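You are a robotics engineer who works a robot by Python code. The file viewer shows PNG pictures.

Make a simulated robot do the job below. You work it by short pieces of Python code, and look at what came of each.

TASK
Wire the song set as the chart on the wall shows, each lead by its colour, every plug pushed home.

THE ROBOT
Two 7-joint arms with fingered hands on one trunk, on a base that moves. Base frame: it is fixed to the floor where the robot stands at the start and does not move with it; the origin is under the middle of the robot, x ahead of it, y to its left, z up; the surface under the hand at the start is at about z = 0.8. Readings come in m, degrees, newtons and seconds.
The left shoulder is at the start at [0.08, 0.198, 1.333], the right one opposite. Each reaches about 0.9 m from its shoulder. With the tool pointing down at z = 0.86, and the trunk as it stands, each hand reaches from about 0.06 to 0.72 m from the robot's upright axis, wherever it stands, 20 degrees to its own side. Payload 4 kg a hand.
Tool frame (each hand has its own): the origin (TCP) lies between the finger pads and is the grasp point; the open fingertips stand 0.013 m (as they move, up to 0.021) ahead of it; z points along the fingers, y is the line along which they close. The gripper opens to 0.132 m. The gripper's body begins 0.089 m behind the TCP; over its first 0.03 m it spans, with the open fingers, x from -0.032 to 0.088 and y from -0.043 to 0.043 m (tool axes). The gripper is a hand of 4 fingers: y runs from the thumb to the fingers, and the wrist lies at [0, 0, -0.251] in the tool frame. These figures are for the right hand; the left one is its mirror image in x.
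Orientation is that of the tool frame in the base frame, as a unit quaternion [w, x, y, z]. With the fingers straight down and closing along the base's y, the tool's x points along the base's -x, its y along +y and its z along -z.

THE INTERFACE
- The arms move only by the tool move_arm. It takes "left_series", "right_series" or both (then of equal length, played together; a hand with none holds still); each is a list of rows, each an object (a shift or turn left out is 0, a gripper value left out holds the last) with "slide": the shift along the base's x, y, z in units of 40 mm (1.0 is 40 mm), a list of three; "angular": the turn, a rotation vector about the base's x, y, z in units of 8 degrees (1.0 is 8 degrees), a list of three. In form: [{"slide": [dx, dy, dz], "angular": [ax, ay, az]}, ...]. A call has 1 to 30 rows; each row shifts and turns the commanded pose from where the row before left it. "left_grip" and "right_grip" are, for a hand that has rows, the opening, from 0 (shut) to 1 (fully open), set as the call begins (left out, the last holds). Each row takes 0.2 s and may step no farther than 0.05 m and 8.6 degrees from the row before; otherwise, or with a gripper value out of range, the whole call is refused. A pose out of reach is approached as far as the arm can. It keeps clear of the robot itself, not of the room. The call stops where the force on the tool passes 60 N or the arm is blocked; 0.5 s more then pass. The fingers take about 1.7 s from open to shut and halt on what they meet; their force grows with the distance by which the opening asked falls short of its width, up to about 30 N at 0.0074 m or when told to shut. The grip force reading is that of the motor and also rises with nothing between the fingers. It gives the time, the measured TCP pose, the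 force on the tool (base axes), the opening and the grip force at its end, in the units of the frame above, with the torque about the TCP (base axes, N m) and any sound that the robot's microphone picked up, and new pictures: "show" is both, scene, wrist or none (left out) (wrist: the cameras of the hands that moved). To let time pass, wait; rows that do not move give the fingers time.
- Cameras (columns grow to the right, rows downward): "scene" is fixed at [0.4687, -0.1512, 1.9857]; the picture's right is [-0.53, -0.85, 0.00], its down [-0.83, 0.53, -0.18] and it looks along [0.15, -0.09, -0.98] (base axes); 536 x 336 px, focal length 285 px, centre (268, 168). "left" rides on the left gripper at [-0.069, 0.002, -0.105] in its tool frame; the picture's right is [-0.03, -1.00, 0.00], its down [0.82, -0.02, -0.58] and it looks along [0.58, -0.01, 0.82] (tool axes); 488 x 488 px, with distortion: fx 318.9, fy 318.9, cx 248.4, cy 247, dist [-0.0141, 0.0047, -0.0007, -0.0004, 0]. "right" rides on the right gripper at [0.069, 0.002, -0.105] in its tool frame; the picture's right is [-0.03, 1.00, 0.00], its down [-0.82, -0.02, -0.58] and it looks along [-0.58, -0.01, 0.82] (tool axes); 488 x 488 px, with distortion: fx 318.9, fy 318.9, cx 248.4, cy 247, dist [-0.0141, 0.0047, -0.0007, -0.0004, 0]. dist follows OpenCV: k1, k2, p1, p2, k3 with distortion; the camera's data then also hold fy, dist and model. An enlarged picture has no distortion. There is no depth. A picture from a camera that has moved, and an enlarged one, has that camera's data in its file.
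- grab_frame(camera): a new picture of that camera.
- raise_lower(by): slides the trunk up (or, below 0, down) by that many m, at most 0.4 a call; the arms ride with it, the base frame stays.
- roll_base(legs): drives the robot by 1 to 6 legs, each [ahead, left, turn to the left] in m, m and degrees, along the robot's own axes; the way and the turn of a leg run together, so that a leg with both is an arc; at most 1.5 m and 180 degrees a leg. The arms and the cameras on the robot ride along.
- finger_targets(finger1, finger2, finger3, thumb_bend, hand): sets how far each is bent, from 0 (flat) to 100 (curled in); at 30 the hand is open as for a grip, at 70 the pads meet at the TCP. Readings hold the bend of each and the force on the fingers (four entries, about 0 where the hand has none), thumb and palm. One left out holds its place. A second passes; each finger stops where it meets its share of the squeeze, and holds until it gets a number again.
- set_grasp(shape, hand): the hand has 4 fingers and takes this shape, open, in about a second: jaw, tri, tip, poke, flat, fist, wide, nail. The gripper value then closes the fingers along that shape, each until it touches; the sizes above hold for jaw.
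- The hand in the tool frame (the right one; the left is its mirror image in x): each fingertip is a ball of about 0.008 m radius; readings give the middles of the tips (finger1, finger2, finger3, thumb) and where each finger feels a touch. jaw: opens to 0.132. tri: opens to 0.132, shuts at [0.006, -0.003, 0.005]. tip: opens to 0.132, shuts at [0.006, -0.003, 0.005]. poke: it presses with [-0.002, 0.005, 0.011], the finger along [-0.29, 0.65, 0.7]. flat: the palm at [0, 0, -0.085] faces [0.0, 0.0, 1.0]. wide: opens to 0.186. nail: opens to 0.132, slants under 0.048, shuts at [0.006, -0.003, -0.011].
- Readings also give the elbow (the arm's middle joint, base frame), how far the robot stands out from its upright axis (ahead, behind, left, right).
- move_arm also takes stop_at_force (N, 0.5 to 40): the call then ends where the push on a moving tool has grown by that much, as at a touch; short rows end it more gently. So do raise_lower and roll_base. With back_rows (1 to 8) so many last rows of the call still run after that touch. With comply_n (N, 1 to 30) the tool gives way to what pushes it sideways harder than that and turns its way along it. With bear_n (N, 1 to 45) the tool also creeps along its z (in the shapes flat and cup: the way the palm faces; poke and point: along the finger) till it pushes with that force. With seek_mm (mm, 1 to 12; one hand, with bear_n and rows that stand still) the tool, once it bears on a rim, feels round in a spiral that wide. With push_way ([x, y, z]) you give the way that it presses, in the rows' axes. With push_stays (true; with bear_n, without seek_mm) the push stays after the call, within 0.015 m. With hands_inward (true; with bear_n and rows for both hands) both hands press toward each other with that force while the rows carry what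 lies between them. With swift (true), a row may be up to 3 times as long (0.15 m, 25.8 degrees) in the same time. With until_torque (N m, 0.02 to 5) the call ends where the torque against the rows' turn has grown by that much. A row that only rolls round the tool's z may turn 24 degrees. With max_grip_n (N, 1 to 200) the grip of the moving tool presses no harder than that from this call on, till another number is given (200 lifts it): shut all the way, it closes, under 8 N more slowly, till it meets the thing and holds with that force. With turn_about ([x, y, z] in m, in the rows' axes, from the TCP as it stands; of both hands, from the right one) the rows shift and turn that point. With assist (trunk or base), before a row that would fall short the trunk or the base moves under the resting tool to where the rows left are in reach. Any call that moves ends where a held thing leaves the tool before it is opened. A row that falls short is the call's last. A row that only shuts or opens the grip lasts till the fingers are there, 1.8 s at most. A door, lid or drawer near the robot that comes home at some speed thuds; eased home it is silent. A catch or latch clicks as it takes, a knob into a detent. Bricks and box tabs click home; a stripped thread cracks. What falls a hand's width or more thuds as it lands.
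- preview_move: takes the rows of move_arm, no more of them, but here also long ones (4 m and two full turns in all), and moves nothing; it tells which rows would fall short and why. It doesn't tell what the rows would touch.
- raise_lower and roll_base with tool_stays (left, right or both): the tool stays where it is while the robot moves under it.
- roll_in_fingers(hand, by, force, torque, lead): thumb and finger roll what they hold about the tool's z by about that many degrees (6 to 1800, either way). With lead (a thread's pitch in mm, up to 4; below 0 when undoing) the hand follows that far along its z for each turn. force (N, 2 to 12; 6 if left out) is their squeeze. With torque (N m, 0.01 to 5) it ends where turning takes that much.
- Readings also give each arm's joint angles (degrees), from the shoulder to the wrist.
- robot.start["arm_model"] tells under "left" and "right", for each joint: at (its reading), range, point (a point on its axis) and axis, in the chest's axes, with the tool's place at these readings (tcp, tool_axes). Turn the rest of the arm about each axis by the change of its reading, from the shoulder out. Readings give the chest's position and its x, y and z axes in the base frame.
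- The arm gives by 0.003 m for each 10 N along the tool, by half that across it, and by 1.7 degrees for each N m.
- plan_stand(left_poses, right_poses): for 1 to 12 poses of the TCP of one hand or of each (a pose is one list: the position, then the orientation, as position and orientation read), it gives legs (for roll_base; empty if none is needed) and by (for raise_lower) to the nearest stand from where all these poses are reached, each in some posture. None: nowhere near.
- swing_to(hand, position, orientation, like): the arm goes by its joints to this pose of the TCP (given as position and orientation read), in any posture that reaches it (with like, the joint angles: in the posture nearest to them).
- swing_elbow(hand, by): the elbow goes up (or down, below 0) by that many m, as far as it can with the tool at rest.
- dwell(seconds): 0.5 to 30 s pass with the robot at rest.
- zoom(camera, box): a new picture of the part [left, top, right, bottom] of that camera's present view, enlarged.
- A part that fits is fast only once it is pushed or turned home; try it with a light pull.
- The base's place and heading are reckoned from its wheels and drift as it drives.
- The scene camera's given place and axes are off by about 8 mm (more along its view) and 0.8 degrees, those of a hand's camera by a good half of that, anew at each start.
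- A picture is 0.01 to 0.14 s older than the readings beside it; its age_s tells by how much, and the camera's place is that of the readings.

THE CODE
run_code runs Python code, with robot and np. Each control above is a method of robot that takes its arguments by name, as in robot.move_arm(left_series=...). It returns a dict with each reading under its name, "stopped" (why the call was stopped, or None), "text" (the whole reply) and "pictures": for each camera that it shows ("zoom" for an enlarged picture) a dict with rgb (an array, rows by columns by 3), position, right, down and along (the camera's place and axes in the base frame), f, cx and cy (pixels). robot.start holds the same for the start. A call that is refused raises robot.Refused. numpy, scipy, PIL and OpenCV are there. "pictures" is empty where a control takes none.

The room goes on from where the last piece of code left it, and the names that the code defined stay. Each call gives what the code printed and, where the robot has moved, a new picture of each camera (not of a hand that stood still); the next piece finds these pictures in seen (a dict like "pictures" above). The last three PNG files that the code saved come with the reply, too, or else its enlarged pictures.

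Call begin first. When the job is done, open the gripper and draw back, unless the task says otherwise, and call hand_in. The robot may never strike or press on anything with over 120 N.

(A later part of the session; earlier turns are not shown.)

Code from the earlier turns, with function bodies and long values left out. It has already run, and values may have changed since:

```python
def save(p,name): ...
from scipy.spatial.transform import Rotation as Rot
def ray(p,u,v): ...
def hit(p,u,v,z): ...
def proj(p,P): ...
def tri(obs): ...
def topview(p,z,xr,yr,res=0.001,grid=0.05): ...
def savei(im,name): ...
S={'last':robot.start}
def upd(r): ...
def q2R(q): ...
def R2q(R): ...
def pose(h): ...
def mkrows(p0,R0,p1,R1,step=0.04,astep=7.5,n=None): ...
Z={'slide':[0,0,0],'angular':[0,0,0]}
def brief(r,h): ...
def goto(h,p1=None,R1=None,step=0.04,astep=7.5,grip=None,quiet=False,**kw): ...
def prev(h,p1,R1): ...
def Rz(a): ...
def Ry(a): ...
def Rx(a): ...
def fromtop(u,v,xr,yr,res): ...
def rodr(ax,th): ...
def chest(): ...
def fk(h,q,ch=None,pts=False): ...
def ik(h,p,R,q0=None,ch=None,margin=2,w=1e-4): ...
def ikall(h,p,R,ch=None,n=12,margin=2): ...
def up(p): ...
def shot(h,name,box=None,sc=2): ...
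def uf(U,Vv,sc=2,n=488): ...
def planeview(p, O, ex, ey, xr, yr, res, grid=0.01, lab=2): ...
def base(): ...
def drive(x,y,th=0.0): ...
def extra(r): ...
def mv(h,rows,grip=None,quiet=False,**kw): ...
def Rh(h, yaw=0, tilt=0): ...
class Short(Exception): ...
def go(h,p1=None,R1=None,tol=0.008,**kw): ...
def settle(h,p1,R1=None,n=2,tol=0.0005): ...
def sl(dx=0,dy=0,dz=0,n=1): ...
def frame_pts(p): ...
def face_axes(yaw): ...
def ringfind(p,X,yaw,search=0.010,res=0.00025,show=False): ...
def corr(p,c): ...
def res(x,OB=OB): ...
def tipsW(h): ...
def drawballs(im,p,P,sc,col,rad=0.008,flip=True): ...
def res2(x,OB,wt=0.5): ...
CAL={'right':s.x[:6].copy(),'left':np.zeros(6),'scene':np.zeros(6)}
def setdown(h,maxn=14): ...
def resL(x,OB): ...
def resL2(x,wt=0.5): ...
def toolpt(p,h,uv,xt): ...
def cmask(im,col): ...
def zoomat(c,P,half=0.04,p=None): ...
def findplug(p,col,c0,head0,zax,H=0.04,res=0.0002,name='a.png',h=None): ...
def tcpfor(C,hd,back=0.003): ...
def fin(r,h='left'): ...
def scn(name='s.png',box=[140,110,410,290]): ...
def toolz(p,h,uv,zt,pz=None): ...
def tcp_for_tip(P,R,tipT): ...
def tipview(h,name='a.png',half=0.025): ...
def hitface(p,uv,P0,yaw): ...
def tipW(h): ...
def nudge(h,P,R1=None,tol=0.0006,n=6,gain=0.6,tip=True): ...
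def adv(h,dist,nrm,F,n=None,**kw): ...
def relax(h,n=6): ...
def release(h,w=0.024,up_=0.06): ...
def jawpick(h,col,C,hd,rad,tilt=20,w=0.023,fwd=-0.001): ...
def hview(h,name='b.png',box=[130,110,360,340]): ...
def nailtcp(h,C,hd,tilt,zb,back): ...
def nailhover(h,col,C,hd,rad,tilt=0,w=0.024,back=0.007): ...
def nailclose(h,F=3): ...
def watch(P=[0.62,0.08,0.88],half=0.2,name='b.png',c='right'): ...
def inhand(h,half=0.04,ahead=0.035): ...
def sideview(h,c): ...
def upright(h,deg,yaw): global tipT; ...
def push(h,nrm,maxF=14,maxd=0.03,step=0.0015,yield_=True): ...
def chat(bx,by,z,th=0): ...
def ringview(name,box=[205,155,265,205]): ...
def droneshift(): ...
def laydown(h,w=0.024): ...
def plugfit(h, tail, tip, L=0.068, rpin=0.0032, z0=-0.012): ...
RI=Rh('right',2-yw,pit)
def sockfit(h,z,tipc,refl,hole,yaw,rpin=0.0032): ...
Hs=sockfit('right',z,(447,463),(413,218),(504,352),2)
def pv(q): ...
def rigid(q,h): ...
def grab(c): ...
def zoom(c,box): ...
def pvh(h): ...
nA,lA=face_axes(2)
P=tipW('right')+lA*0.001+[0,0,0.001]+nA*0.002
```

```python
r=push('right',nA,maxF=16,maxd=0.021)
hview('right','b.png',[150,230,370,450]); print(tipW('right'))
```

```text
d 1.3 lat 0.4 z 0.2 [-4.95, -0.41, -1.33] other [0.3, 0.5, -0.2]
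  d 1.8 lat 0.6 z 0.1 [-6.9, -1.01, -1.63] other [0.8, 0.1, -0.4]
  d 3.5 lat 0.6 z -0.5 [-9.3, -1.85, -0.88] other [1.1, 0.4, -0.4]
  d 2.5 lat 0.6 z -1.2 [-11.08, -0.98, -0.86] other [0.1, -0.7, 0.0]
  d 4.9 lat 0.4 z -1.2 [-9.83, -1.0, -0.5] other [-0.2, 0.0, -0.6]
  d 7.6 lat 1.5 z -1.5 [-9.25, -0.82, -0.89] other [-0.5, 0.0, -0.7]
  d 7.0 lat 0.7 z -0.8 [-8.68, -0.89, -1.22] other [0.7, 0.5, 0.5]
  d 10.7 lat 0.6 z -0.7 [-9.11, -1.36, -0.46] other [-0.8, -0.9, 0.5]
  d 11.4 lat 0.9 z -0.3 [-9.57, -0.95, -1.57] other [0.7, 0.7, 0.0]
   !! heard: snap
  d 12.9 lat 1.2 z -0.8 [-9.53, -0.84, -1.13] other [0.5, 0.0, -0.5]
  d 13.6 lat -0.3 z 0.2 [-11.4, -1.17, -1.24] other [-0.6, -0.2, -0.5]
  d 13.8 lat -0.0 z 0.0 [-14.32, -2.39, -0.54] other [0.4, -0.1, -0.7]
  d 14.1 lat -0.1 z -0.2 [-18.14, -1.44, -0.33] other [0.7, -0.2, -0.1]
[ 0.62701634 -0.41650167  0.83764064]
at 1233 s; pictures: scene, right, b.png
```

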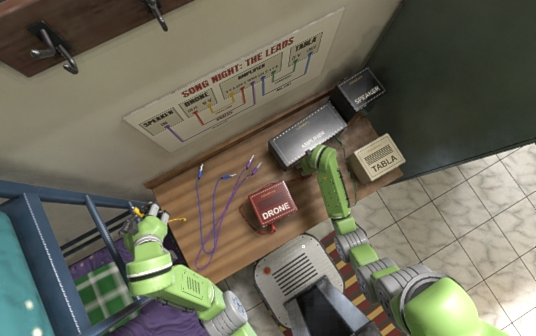

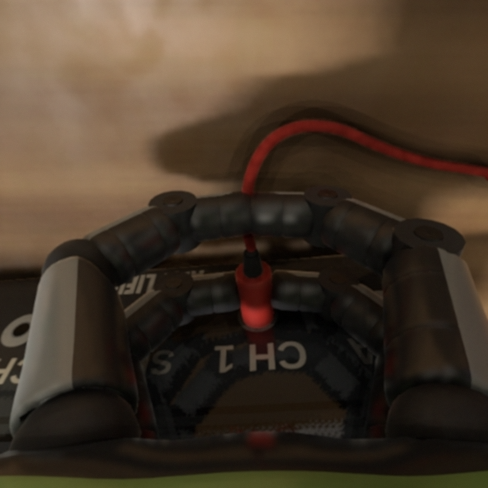

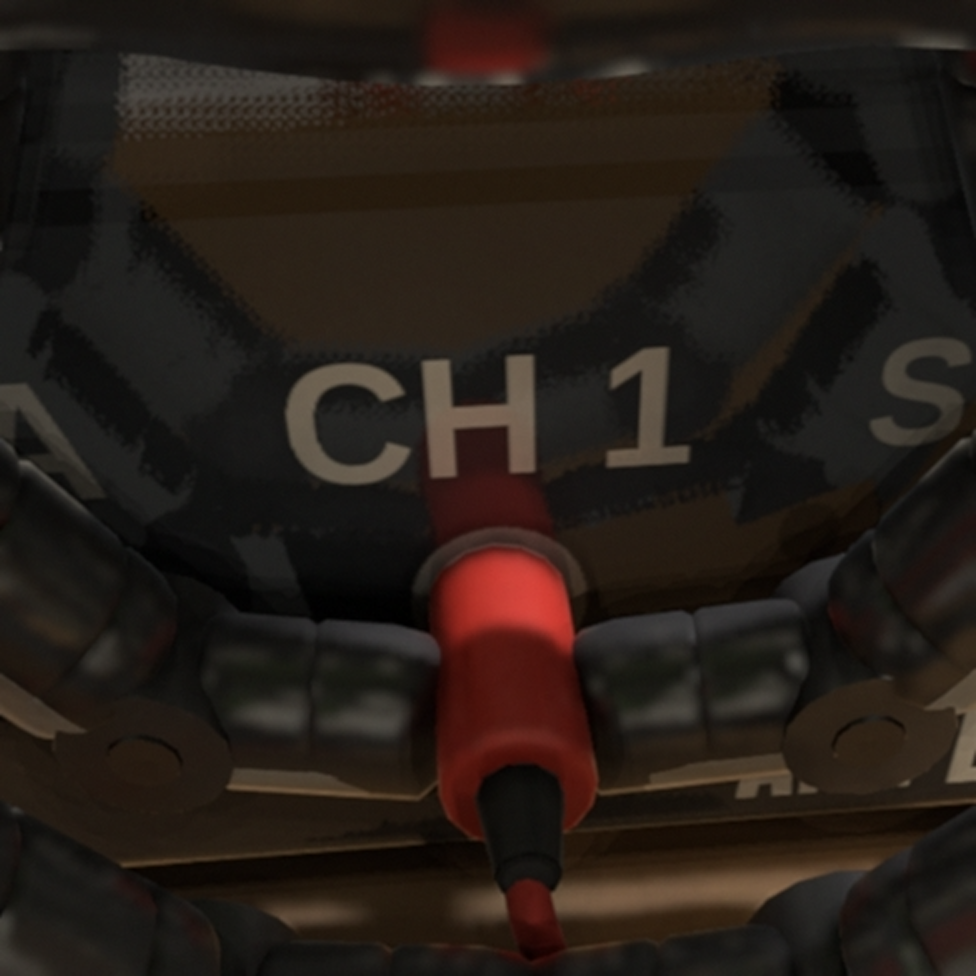

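```python
release('right',0.019,0.09)
hview('right','a.png',[100,60,400,360])
go('right',[0.53,-0.46,1.0],Rh('right',0,15),tol=0.02,quiet=True)
go('left',[0.63,0.08,1.215],Rh('left',5,38),step=0.015,tol=0.02,quiet=True)
r=upd(robot.raise_lower(by=0.097)); print(r['chest position'],r['left_position'],r['right_position'])
drive(-0.04,-0.315)
r=S['last']; print(r['left_position'],r['right_position'],r['left_finger forces'])
scn('b.png',[160,110,410,290])
```

```text
relax [ 0.6267 -0.4167  0.8379] [-12.55, -0.68, 0.06]
  relax [ 0.6261 -0.4168  0.838 ] [-2.39, -0.45, -1.74]
  right pos [ 0.563  -0.416   0.8238] F [-0.2, 0.6, 0.2] T [0.0, 0.02, 0.01] w 0.0197 gf 0.1 J [13.6, -0.6, 18.5, 91.0, 135.6, 128.4, 32.5] stopped: None
   mean [-0.24, -0.41, -0.06] ff [0.0, 0.1, 0.0, 0.1, 0.1, 0.0] tips [[0.018, 0.0177, -0.0117], [-0.0179, 0.0182, -0.0114], [-0.0177, -0.017, -0.0115], [0.0193, -0.0182, -0.0119]]
  right pos [ 0.5626 -0.4148  0.8446] F [0.4, 0.3, -0.3] T [-0.04, 0.0, 0.02] w 0.0197 gf 0.1 J [13.5, -1.3, 21.6, 92.0, 131.8, 134.0, 29.0] stopped: None
  right pos [ 0.5623 -0.4151  0.9141] F [-0.2, -0.6, 0.2] T [0.0, 0.0, -0.03] w 0.0197 gf 0.1 J [13.5, -4.5, 36.1, 90.1, 116.4, 154.0, 13.7] stopped: None
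[0.0798, -0.13, 1.4277] [0.6296, 0.0786, 1.2998] [0.531, -0.4594, 1.0838]
base [-0.0383, -0.3172, 0.1] None [0.575, 0.275, 0.275, 0.404]
[0.5122, -0.112, 1.3015] [0.4142, -0.6513, 1.0836] [0.0, 28.6, 28.7, 0.0, 0.0, 0.0]
at 1252 s; pictures: scene, right, left, a.png, b.png
```

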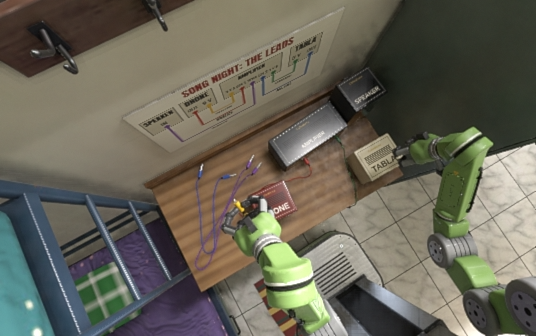

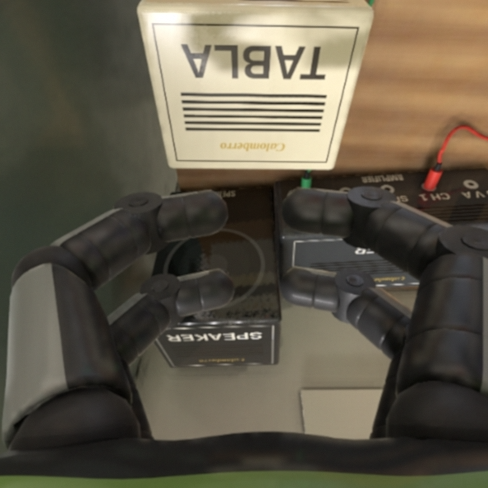

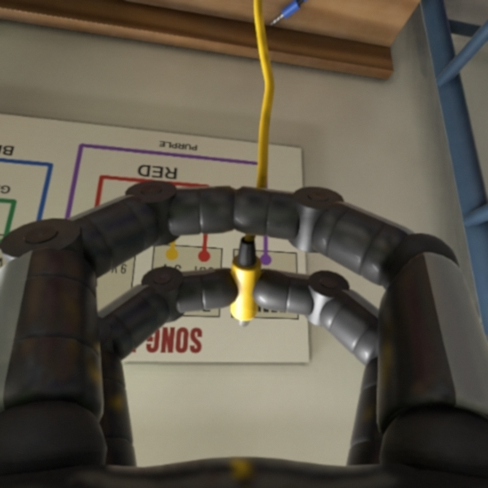

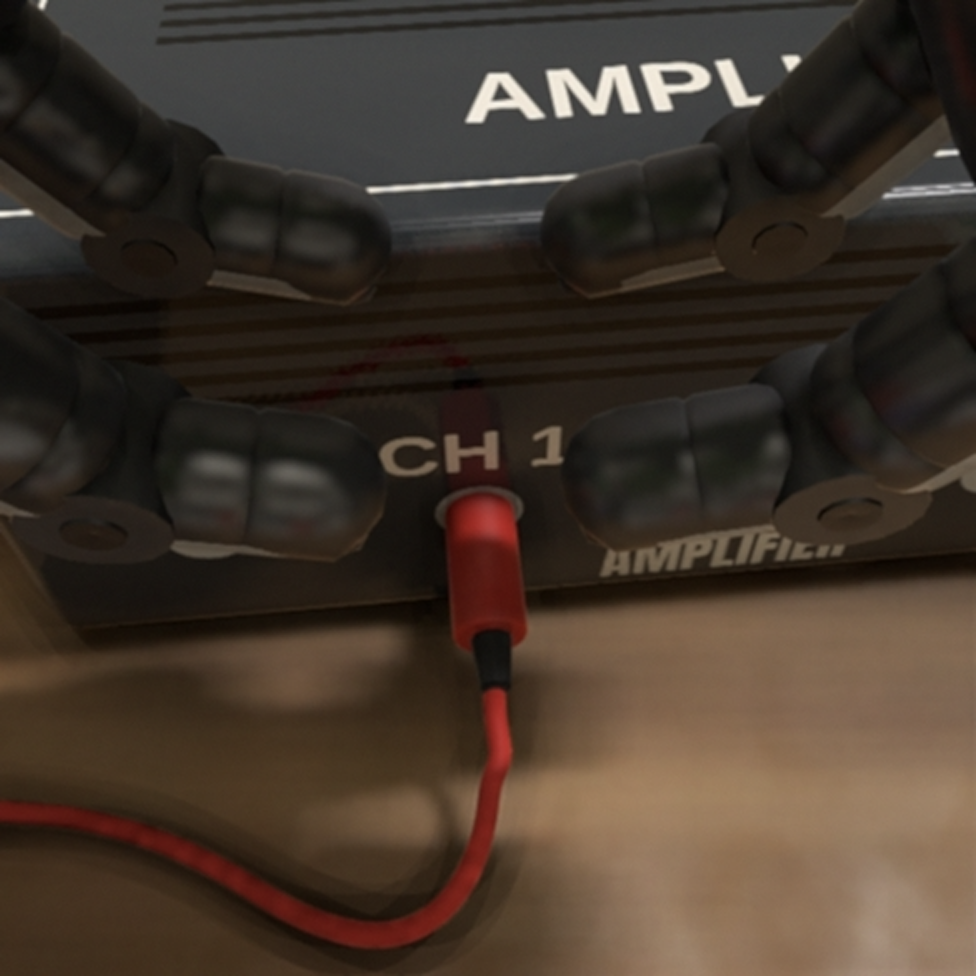

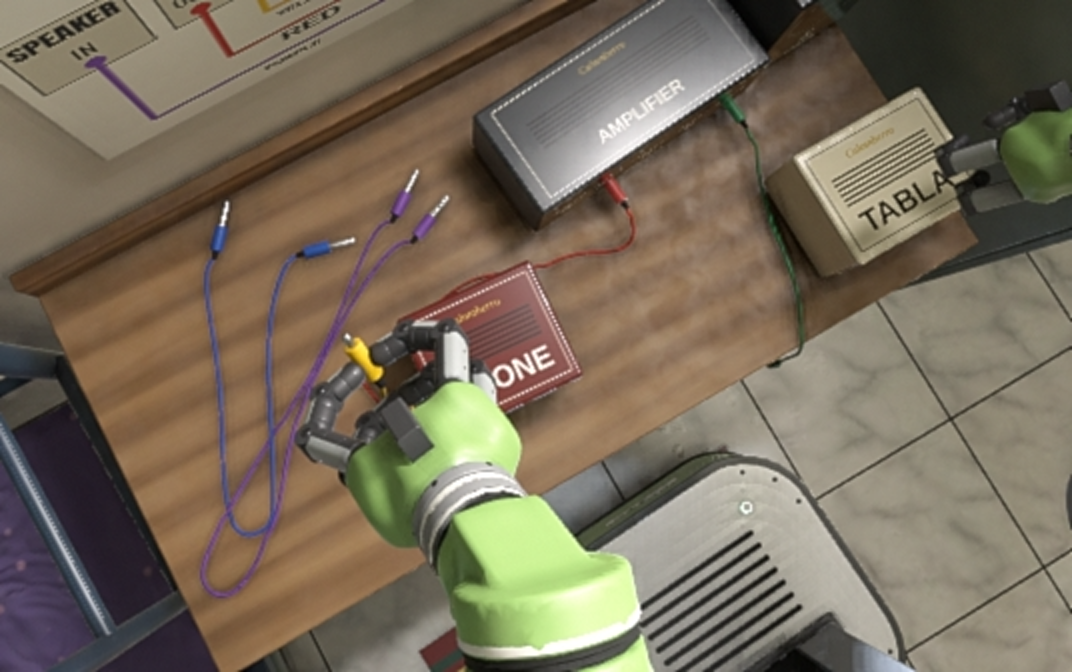

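```python
go('left',[0.512,-0.11,1.35],Rh('left',0,42),step=0.015,tol=0.02)
go('right',[0.44,-0.67,1.08],Rh('right',75,25),tol=0.02,grip=1)
watch([0.50,-0.2,0.95],0.2,'a.png','right')
go('left',[0.48,-0.42,1.35],Rh('left',-20,42),step=0.015,tol=0.02)
mv('left',[Z]*5,quiet=True)
watch([0.48,-0.42,0.95],0.15,'b.png','right')
```

```text
left pos [ 0.5126 -0.1085  1.3486] F [-1.0, -0.3, -0.3] T [0.03, 0.04, -0.03] w 0.0001 gf 30.2 J [2.0, -8.2, 89.6, 74.8, 118.1, 152.1, 25.7] stopped: None
   err mm [ 0.6  1.5 -1.4] deg 0.39
   !! the right wrist leant on something, up to 17 N
   !! stops so far: 1
   !! stopped in row 11 (right hand): the arm was blocked; the commanded pose is now the measured one
  right pos [ 0.4382 -0.6678  1.0813] F [0.3, 0.3, 0.0] T [0.01, 0.03, 0.0] w 0.1314 gf 0.0 J [35.0, -9.4, 71.4, 52.2, 137.1, 158.7, -67.3] stopped: stopped in row 11 (right hand): the arm was blocked; the commanded pose is now the measured one
   err mm [-1.8  2.2  1.3] deg 10.1
Traceback (most recent call last):
  File "code144", line 2, in <module>
    go('right',[0.44,-0.67,1.08],Rh('right',75,25),tol=0.02,grip=1)
    ~~^^^^^^^^^^^^^^^^^^^^^^^^^^^^^^^^^^^^^^^^^^^^^^^^^^^^^^^^^^^^^
  File "code20", line 7, in go
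    raise Short('%s short/stopped: %s'%(h,r['stopped']))
Short: right short/stopped: stopped in row 11 (right hand): the arm was blocked; the commanded pose is now the measured one
at 1260 s; pictures: scene, right, left
```

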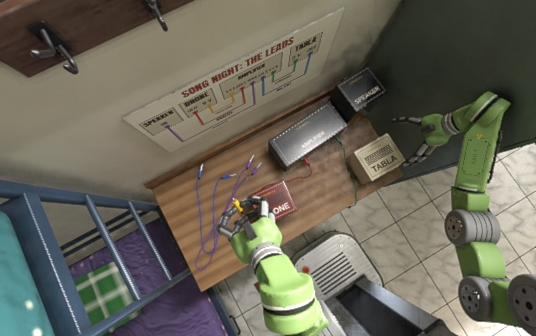

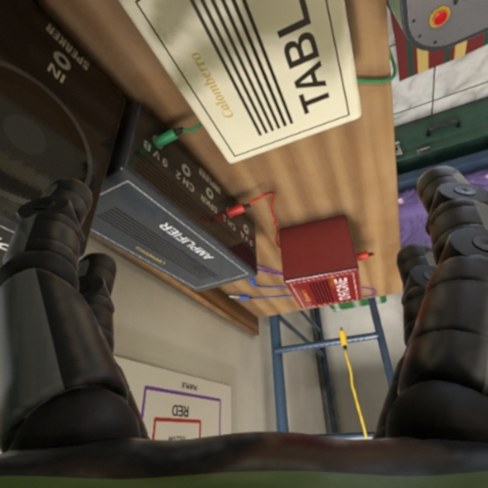

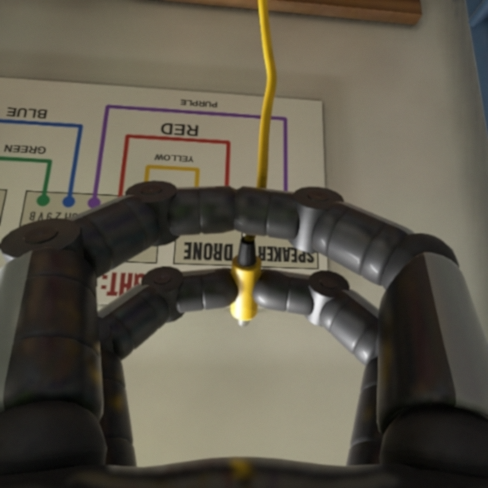

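```python
r=mv('right',sl(0,0.03,0,n=3)); print(r['text'][:300])
_go0=go if '_go0' not in globals() else _go0
def go(h,p1=None,R1=None,tol=0.008,force=False,**kw):
    p0,R0=pose(h); P1=p0 if p1 is None else np.array(p1,float); R2=R0 if R1 is None else R1
    if not force:
        rv=(R2*R0.inv()).as_rotvec()
        for t in np.linspace(0.25,1,4):
            Rt=Rot.from_rotvec(rv*t)*R0; Pt=p0+(P1-p0)*t
            for d in (0.1,0.32):
                W=Pt+Rt.apply([0,0,-d])
                if W[1]<-0.745 or W[1]>0.17 or W[0]>0.755: raise Short('guard: %s point %.2f behind at %s'%(h,d,W.round(3)))
    return _go0(h,p1,R1,tol=tol,**kw)
go('right',[0.42,-0.64,1.08],Rh('right',60,12),tol=0.02)
scn('a.png',[300,60,536,260])
```

```text
!! stops so far: 1
  right pos [ 0.4378 -0.6375  1.0829] F [0.1, 0.7, -0.2] T [0.01, -0.02, 0.04] w 0.1314 gf 0.1 J [31.5, -14.5, 74.8, 54.7, 139.2, 156.4, -61.7] stopped: None
time: 1264.3
left_position: [0.5126, -0.1084, 1.3485]
left_orientation: [0.0, 0.935, 0.002, 0.356]
left_ft_force: [-0.4, 0.3, -0.9]
left_ft_torque: [0.05, -0.02, 0.0]
left_width: 0.0001
left_grasp_force: 30.2
left_shape: nail
left_bend: [75.0, 74.0, 74.0, 85.0]
left_finger forces: [0.0, 28.4, 28.7, 
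   !! stops so far: 1
  right pos [ 0.4203 -0.6394  1.078 ] F [0.4, 0.0, 0.2] T [0.04, 0.01, 0.01] w 0.1314 gf 0.1 J [26.3, -22.9, 82.6, 56.0, 130.0, 152.2, -54.1] stopped: None
   err mm [ 0.3  0.6 -2. ] deg 0.57
at 1267 s; pictures: scene, right, a.png
```

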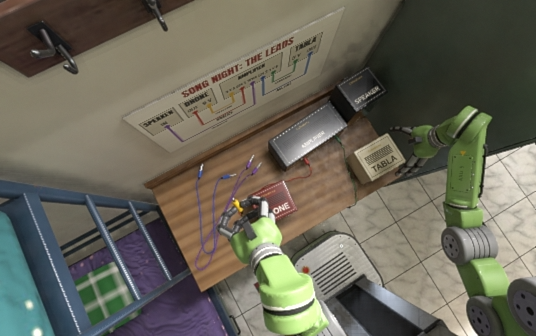

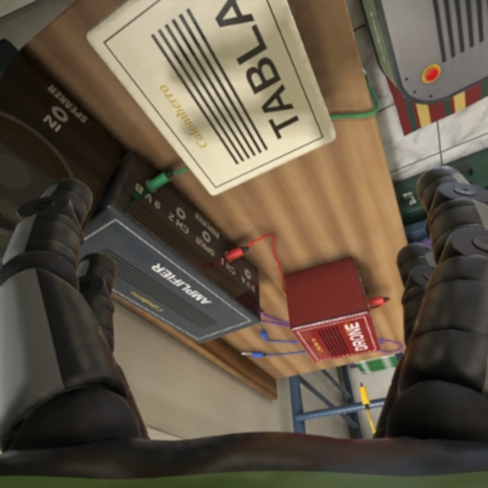

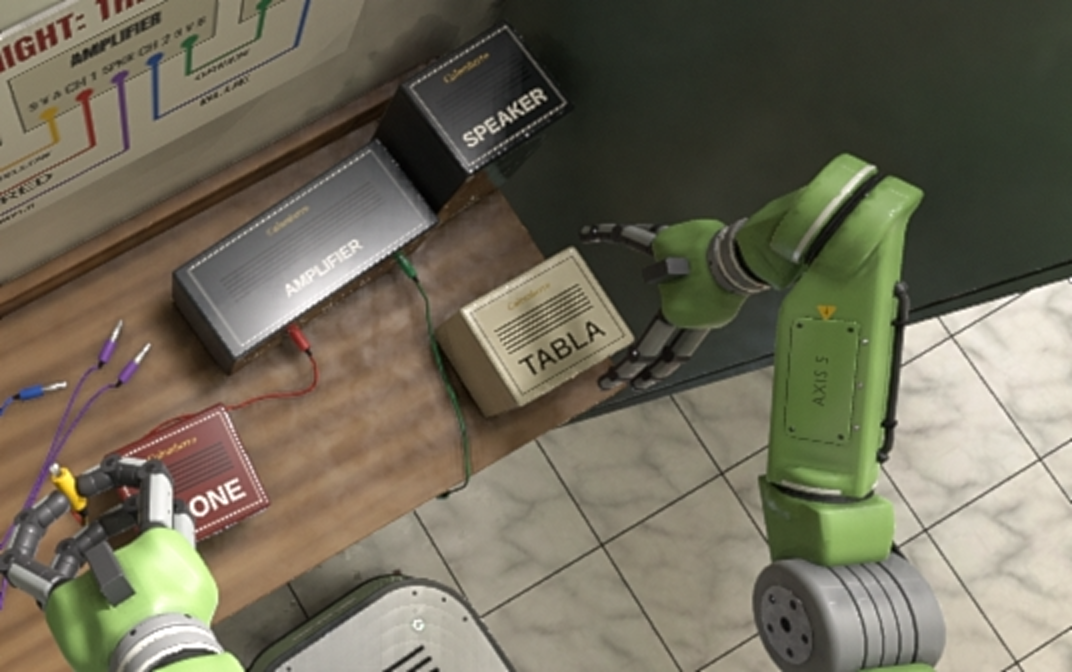

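```python
go('left',[0.49,-0.42,1.35],Rh('left',-25,42),step=0.015,tol=0.02)
go('left',[0.485,-0.46,1.22],Rh('left',-25,30),step=0.015,tol=0.02)
mv('left',[Z]*5,quiet=True)
watch([0.48,-0.44,0.84],0.10,'a.png','right'); scn('b.png',[240,120,400,240])
```

```text
!! stops so far: 1
  left pos [ 0.4911 -0.4213  1.3501] F [0.9, -0.8, 0.1] T [-0.02, -0.01, -0.01] w 0.0001 gf 30.5 J [-38.1, 8.9, 74.8, 68.3, 114.9, 142.3, 40.7] stopped: None
   err mm [ 1.1 -1.3  0.1] deg 0.44
   !! stops so far: 1
  left pos [ 0.4854 -0.4599  1.2199] F [1.7, 0.3, -0.6] T [-0.02, -0.02, 0.03] w 0.0001 gf 29.8 J [-41.1, 9.5, 59.7, 67.5, 120.7, 136.6, 50.0] stopped: None
   err mm [ 0.4  0.1 -0.1] deg 0.58
   !! stops so far: 1
at 1282 s; pictures: scene, left, a.png, b.png
```

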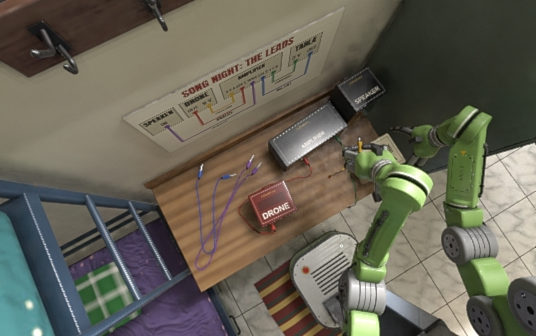

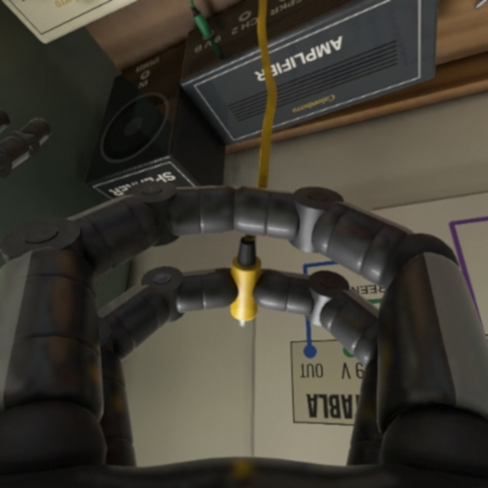

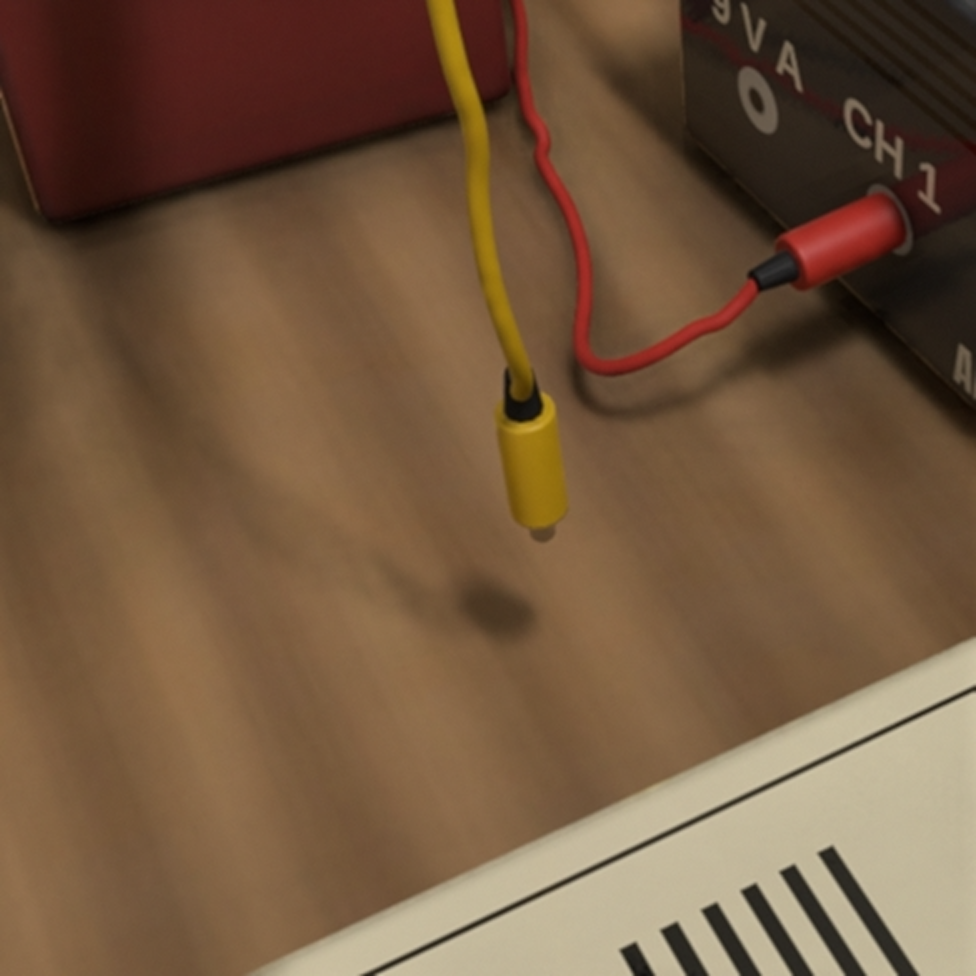

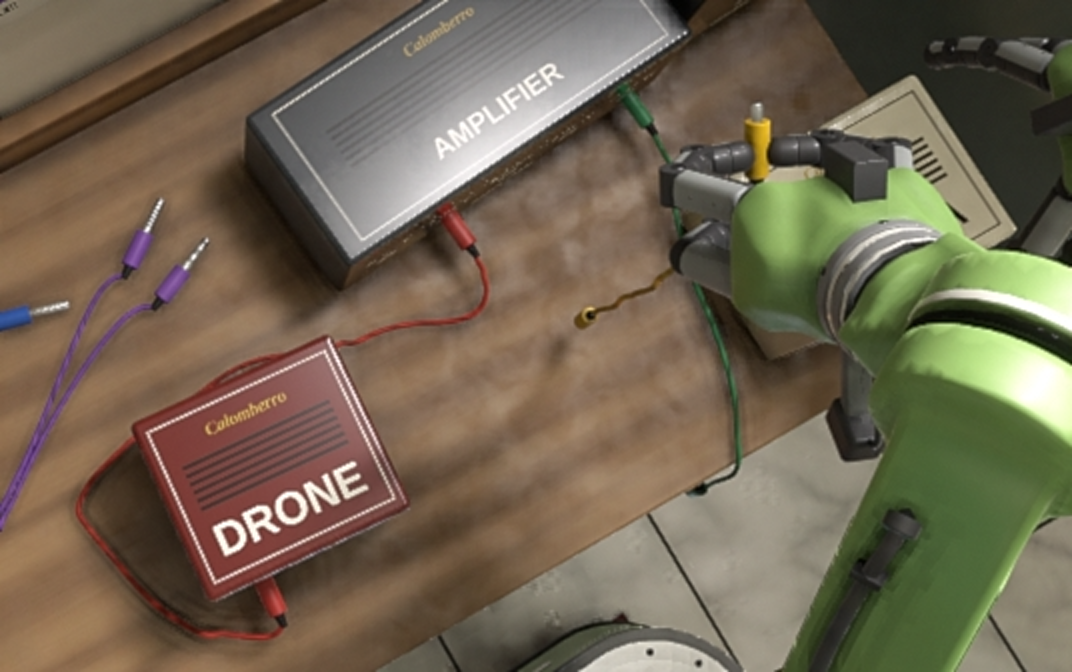

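```python
_extra0=extra if '_extra0' not in globals() else _extra0
def extra(r):
    q=dict(r); q['text']='\n'.join(l for l in r['text'].split('\n') if not l.startswith('stops so far')); q.pop('stops so far',None); return _extra0(q)
for P_,R_ in [([0.485,-0.475,1.205],Rh('left',-25,29)),([0.465,-0.44,1.16],Rh('left',-22,25)),([0.44,-0.37,1.12],Rh('left',-18,20)),([0.41,-0.29,1.05],Rh('left',-14,14)),([0.385,-0.235,0.96],Rh('left',-10,8))]:
    go('left',P_,R_,step=0.012,tol=0.02,quiet=True)
scn('b.png',[240,120,400,270]); shot('left','a.png')
```

```text
at 1297 s; pictures: scene, left, b.png, a.png
```

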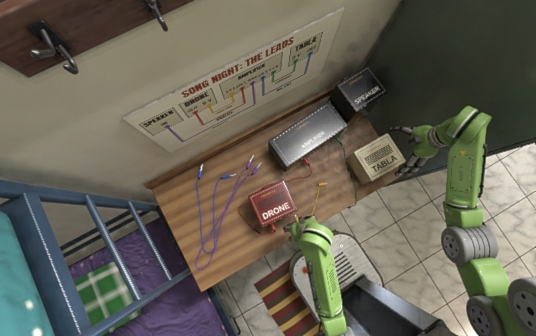

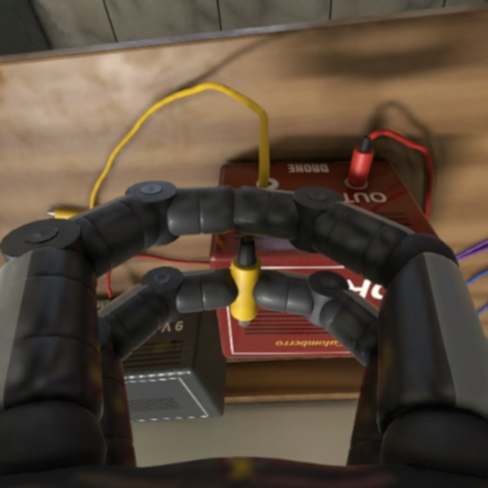

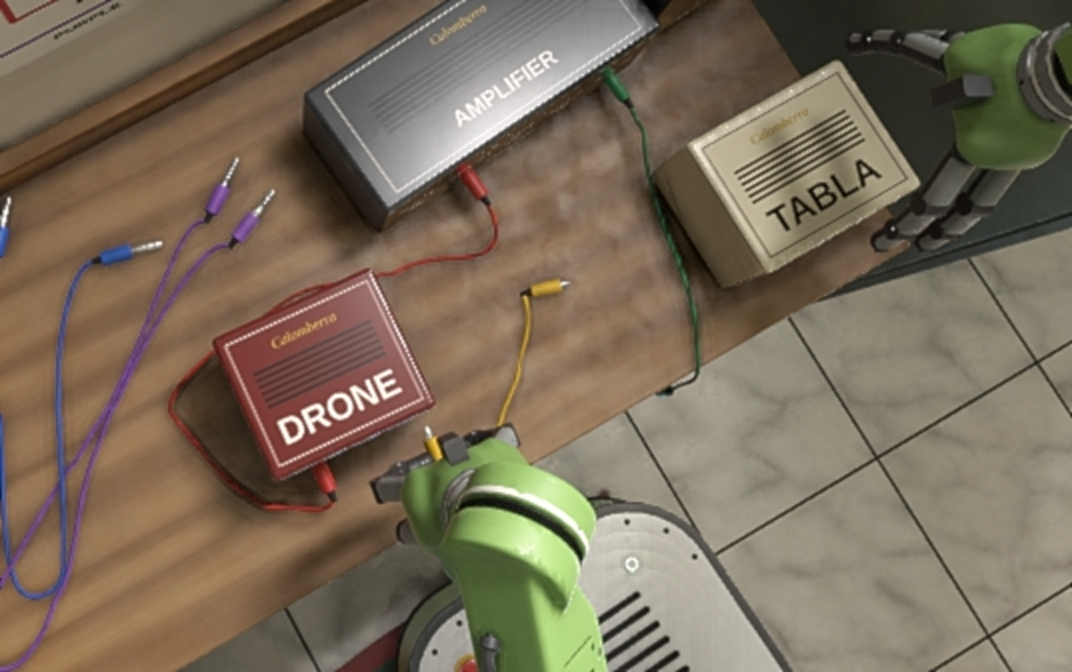

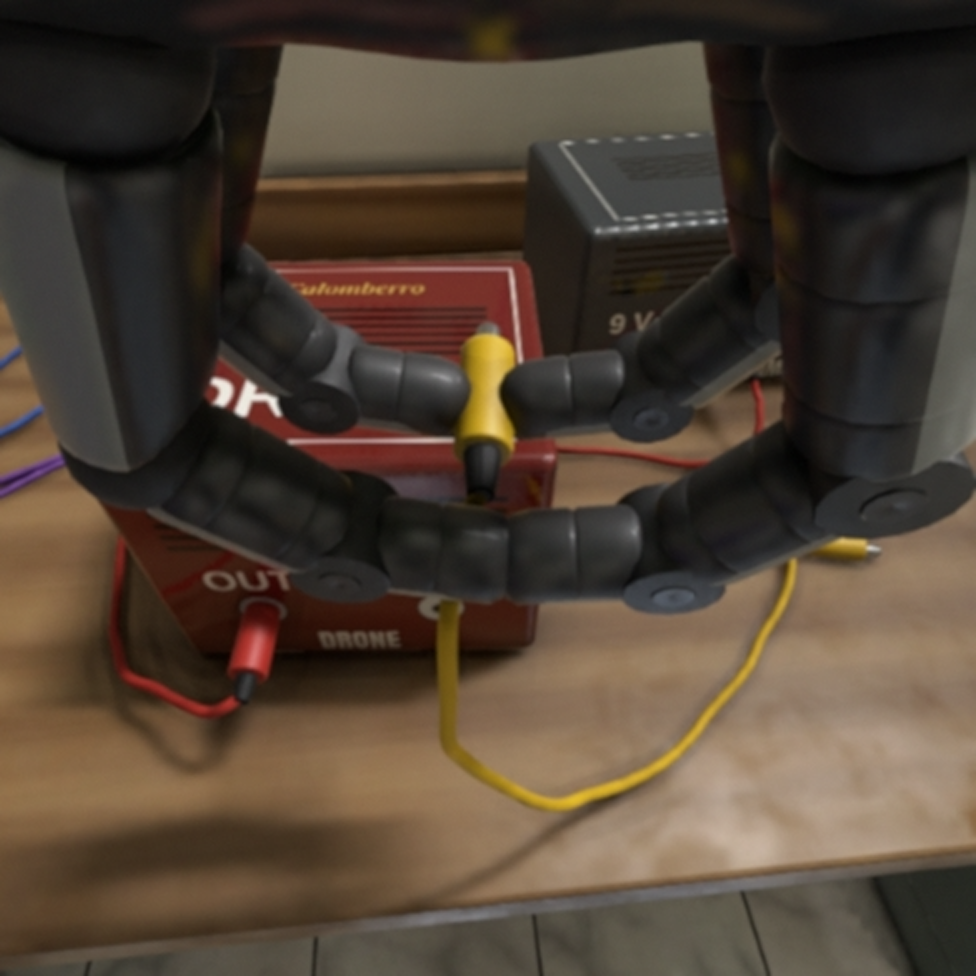

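```python
p=grab('left'); S9=hit(p,*uf(440,607),0.8395); SO=hit(p,*uf(262,608),0.8395); a=hit(p,*uf(205,655),0.803); b=hit(p,*uf(530,648),0.803)
print(S9,SO,np.degrees(np.arctan2(*(S9-SO)[:2][::-1]))+90,a,b,np.degrees(np.arctan2(*(b-a)[:2][::-1]))+90)
tipT,pit,yw=plugfit('left',(-2.2,-5.5),(-1.2,39.5),L=0.047,rpin=0.0027,z0=-0.008)
nD,lD=face_axes(-9)
RI=Rh('left',-9,3); tipT=np.array([0.0445,-0.0012,-0.008])
P=S9-nD*0.025
go('left',tcp_for_tip(P,RI,tipT)+[-0.01,0,0.05],RI,step=0.012,astep=5,tol=0.012,quiet=True)
go('left',tcp_for_tip(P,RI,tipT),RI,step=0.012,astep=5,tol=0.012)
nudge('left',P,RI)
z=tipview('left','a.png',0.04); sideview('left','right'); scn('b.png',[240,120,400,270])
```

```text
[ 0.43849726 -0.22658381  0.8395    ] [ 0.44861567 -0.15730457  0.8395    ] -8.309442987909193 [ 0.45230876 -0.12406626  0.803     ] [ 0.43421219 -0.26436564  0.803     ] -7.349737191988481
pitch down 2.3 yaw left -1.3 tipT [ 0.0436 -0.0013 -0.007 ]
  left pos [ 0.3709 -0.2174  0.8283] F [0.1, -0.3, -0.3] T [0.03, -0.01, 0.0] w 0.0001 gf 29.9 J [-16.7, -16.9, 30.0, 76.9, 146.4, 105.2, 64.3] stopped: None
   err mm [ 0.8 -0.4 -0.9] deg 0.14
  nudged [ 0.4146 -0.2212  0.84  ] err [0.8 1.5 0.5] ang 0.22 n 5 F [-1.1, -0.4, -1.1]
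at 1313 s; pictures: scene, left, a.png, c.png, b.png
```

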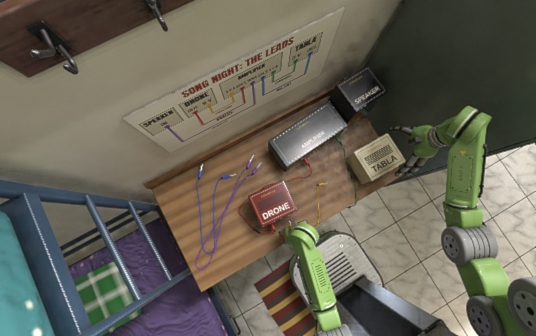

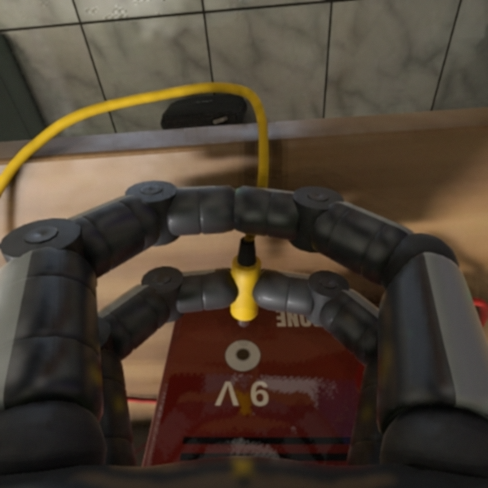

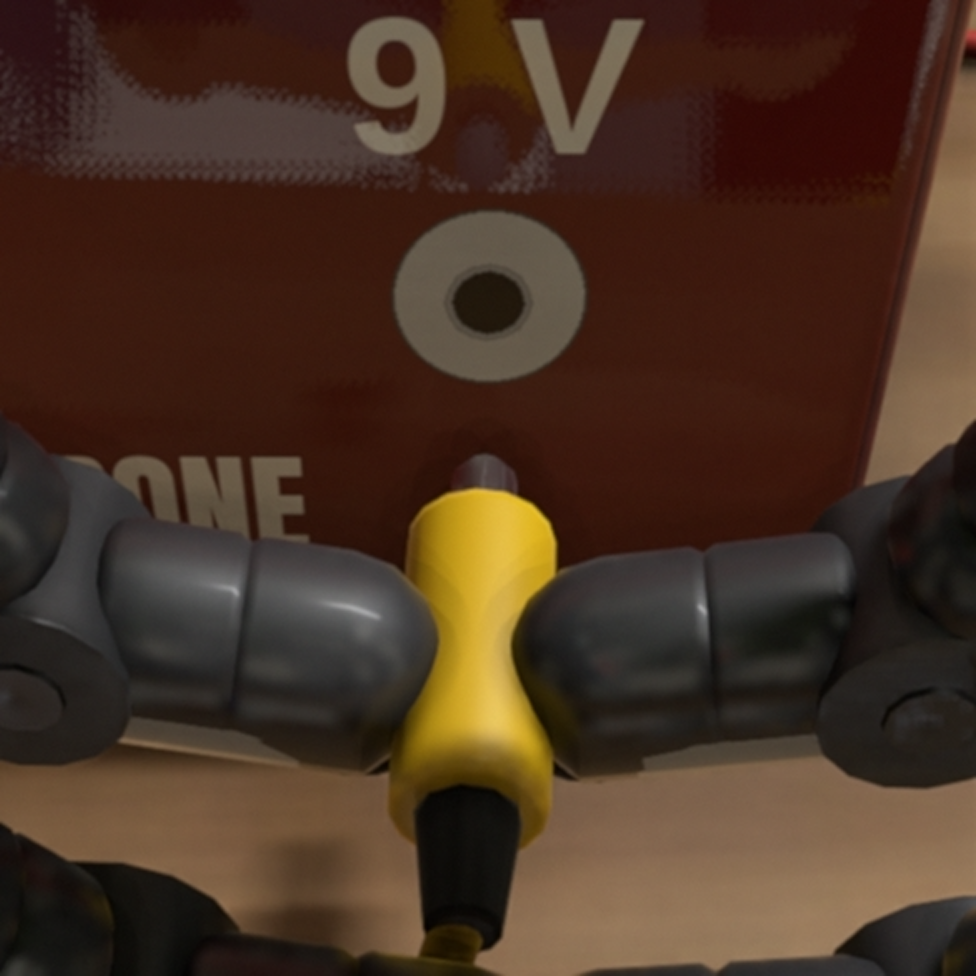

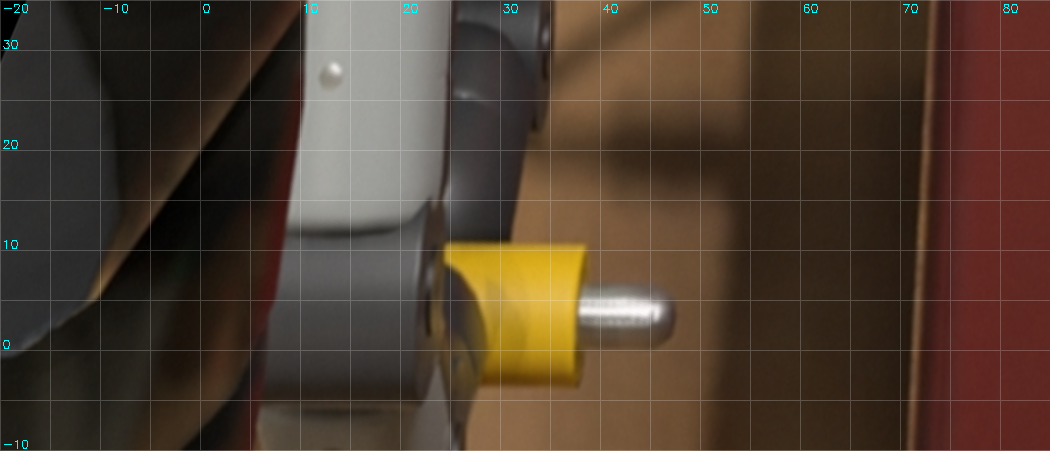

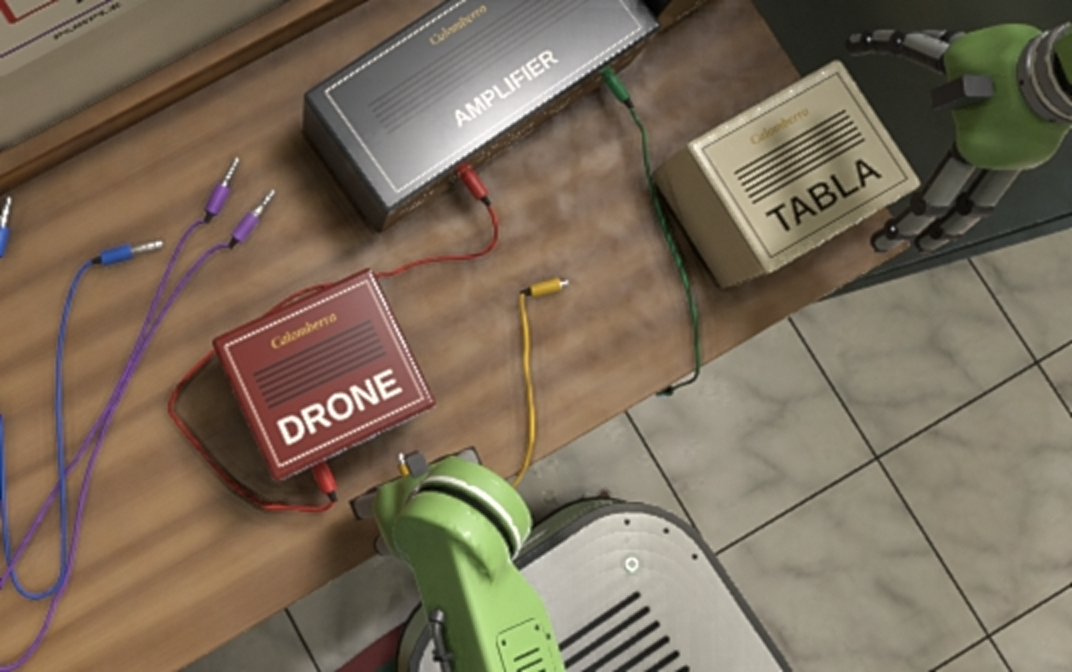

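```python
Hs=sockfit('left',z,(485,483),(482,150),(489,302),-8.5,0.0027)
upd(robot.set_grasp(shape='fist',hand='right'))
RH=Rh('right',75,20)
go('right',[0.50,-0.45,1.04],Rh('right',65,15),tol=0.02,quiet=True)
x=prev('right',[0.525,-0.21,0.96],RH)
go('right',[0.525,-0.21,0.96],RH,tol=0.02,step=0.03)
r=mv('right',sl(dz=-0.06,n=12),stop_at_force=3)
r=mv('right',[Z]*10,bear_n=25,push_way=[0,0,-1],push_stays=True); print(r['right_mean force'])
z=tipview('left','a.png',0.04); scn('b.png',[240,120,400,270])
```

```text
tip px pred [484.01014006 508.54201086] seen (485, 483)
gap tip-face mm 22.8 resid [-0.1 -0.6  0. ]
hole [ 0.4382 -0.2251  0.8413]
hole by z [ 0.4413 -0.2256  0.8392] tip corr [ 1.2 -0.3  1.5]
every row is in reach
right fingertips at the last pose, as now bent (base frame): [[0.524, -0.224, 0.948], [0.532, -0.226, 1.052], [0.511, -0.201, 1.001], [0.53, -0.228, 0.952]]
  right pos [ 0.5242 -0.2091  0.9596] F [-0.4, 0.8, -0.7] T [-0.02, -0.02, 0.01] w 0.0001 gf 0.0 J [-25.9, 18.9, 28.8, 50.8, 162.5, 103.1, 9.7] stopped: None
   err mm [-0.8  0.9 -0.4] deg 0.34
   !! stopped in row 5 (right hand): the force on the tool changed by as much as was asked; the commanded pose now lies on the row's line, as far along as the tool got
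  right pos [ 0.5262 -0.2079  0.9417] F [-0.6, 0.4, 0.3] T [0.01, -0.02, -0.02] w 0.0001 gf 0.0 J [-25.9, 19.9, 26.4, 50.3, 163.8, 100.4, 10.4] stopped: stopped in row 5 (right hand): the force on the tool changed by as much as was asked; the commanded pose now lies on the row's line, as far along as the tool got
  right pos [ 0.5246 -0.2073  0.9416] F [-7.3, 0.9, 25.3] T [-0.46, 0.12, -0.17] w 0.0001 gf 0.1 J [-26.0, 22.4, 21.5, 52.7, 163.6, 100.1, 10.8] stopped: None
[-5.47, 0.54, 21.43]
at 1331 s; pictures: scene, right, a.png, b.png
```

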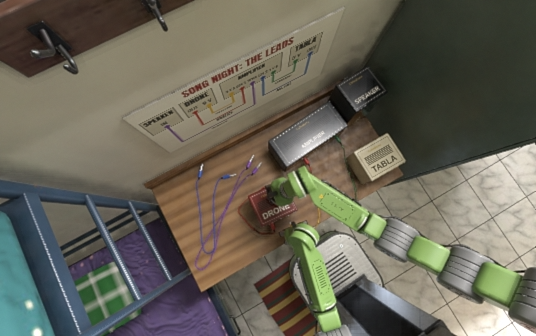

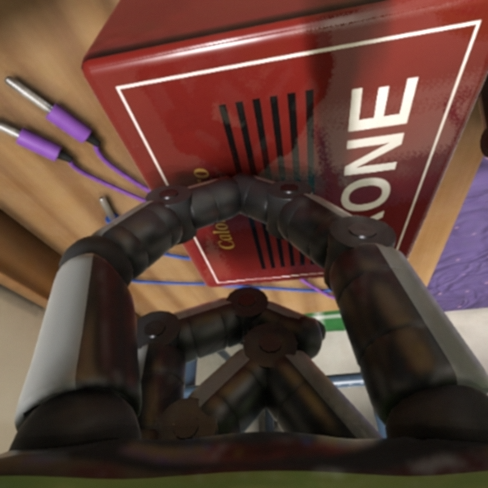

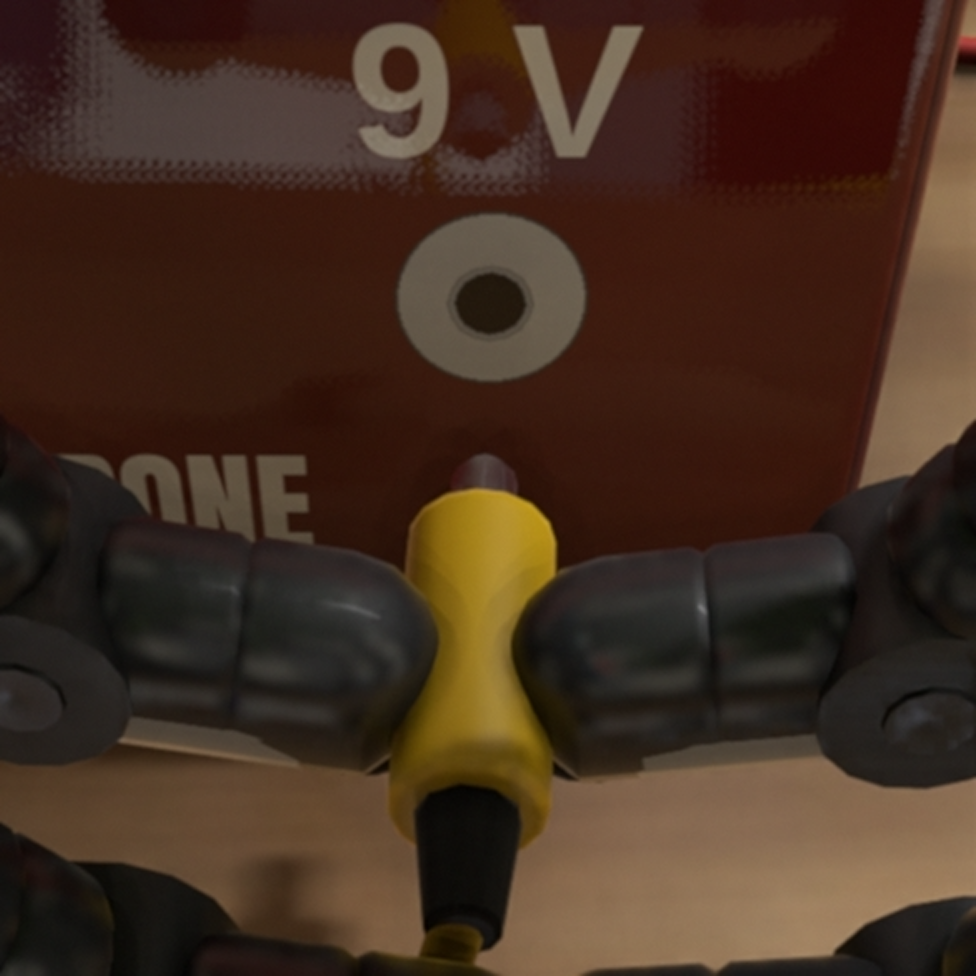

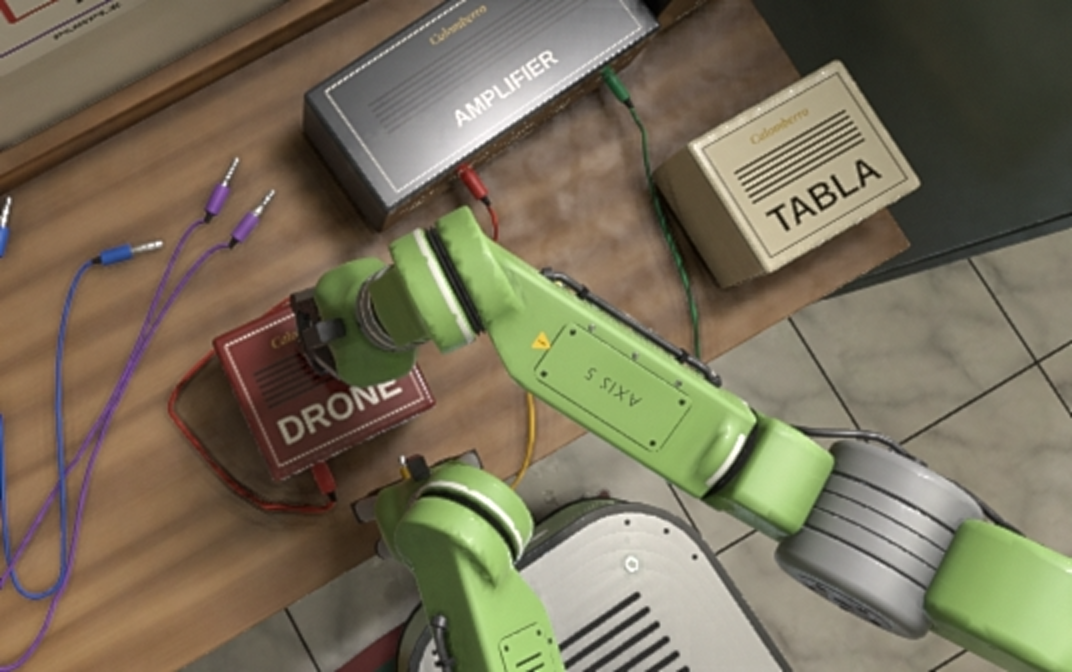

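```python
nD,lD=face_axes(-8.5); RI=Rh('left',-7.7,2.5)
nudge('left',Hs-nD*0.004,RI,tol=0.0006)
z=tipview('left','a.png',0.02)
```

```text
nudged [ 0.4332 -0.2243  0.8417] err [ 0.1 -0.2  1.9] ang 0.25 n 5 F [-0.2, -0.6, 0.2]
at 1343 s; pictures: scene, left, a.png
```

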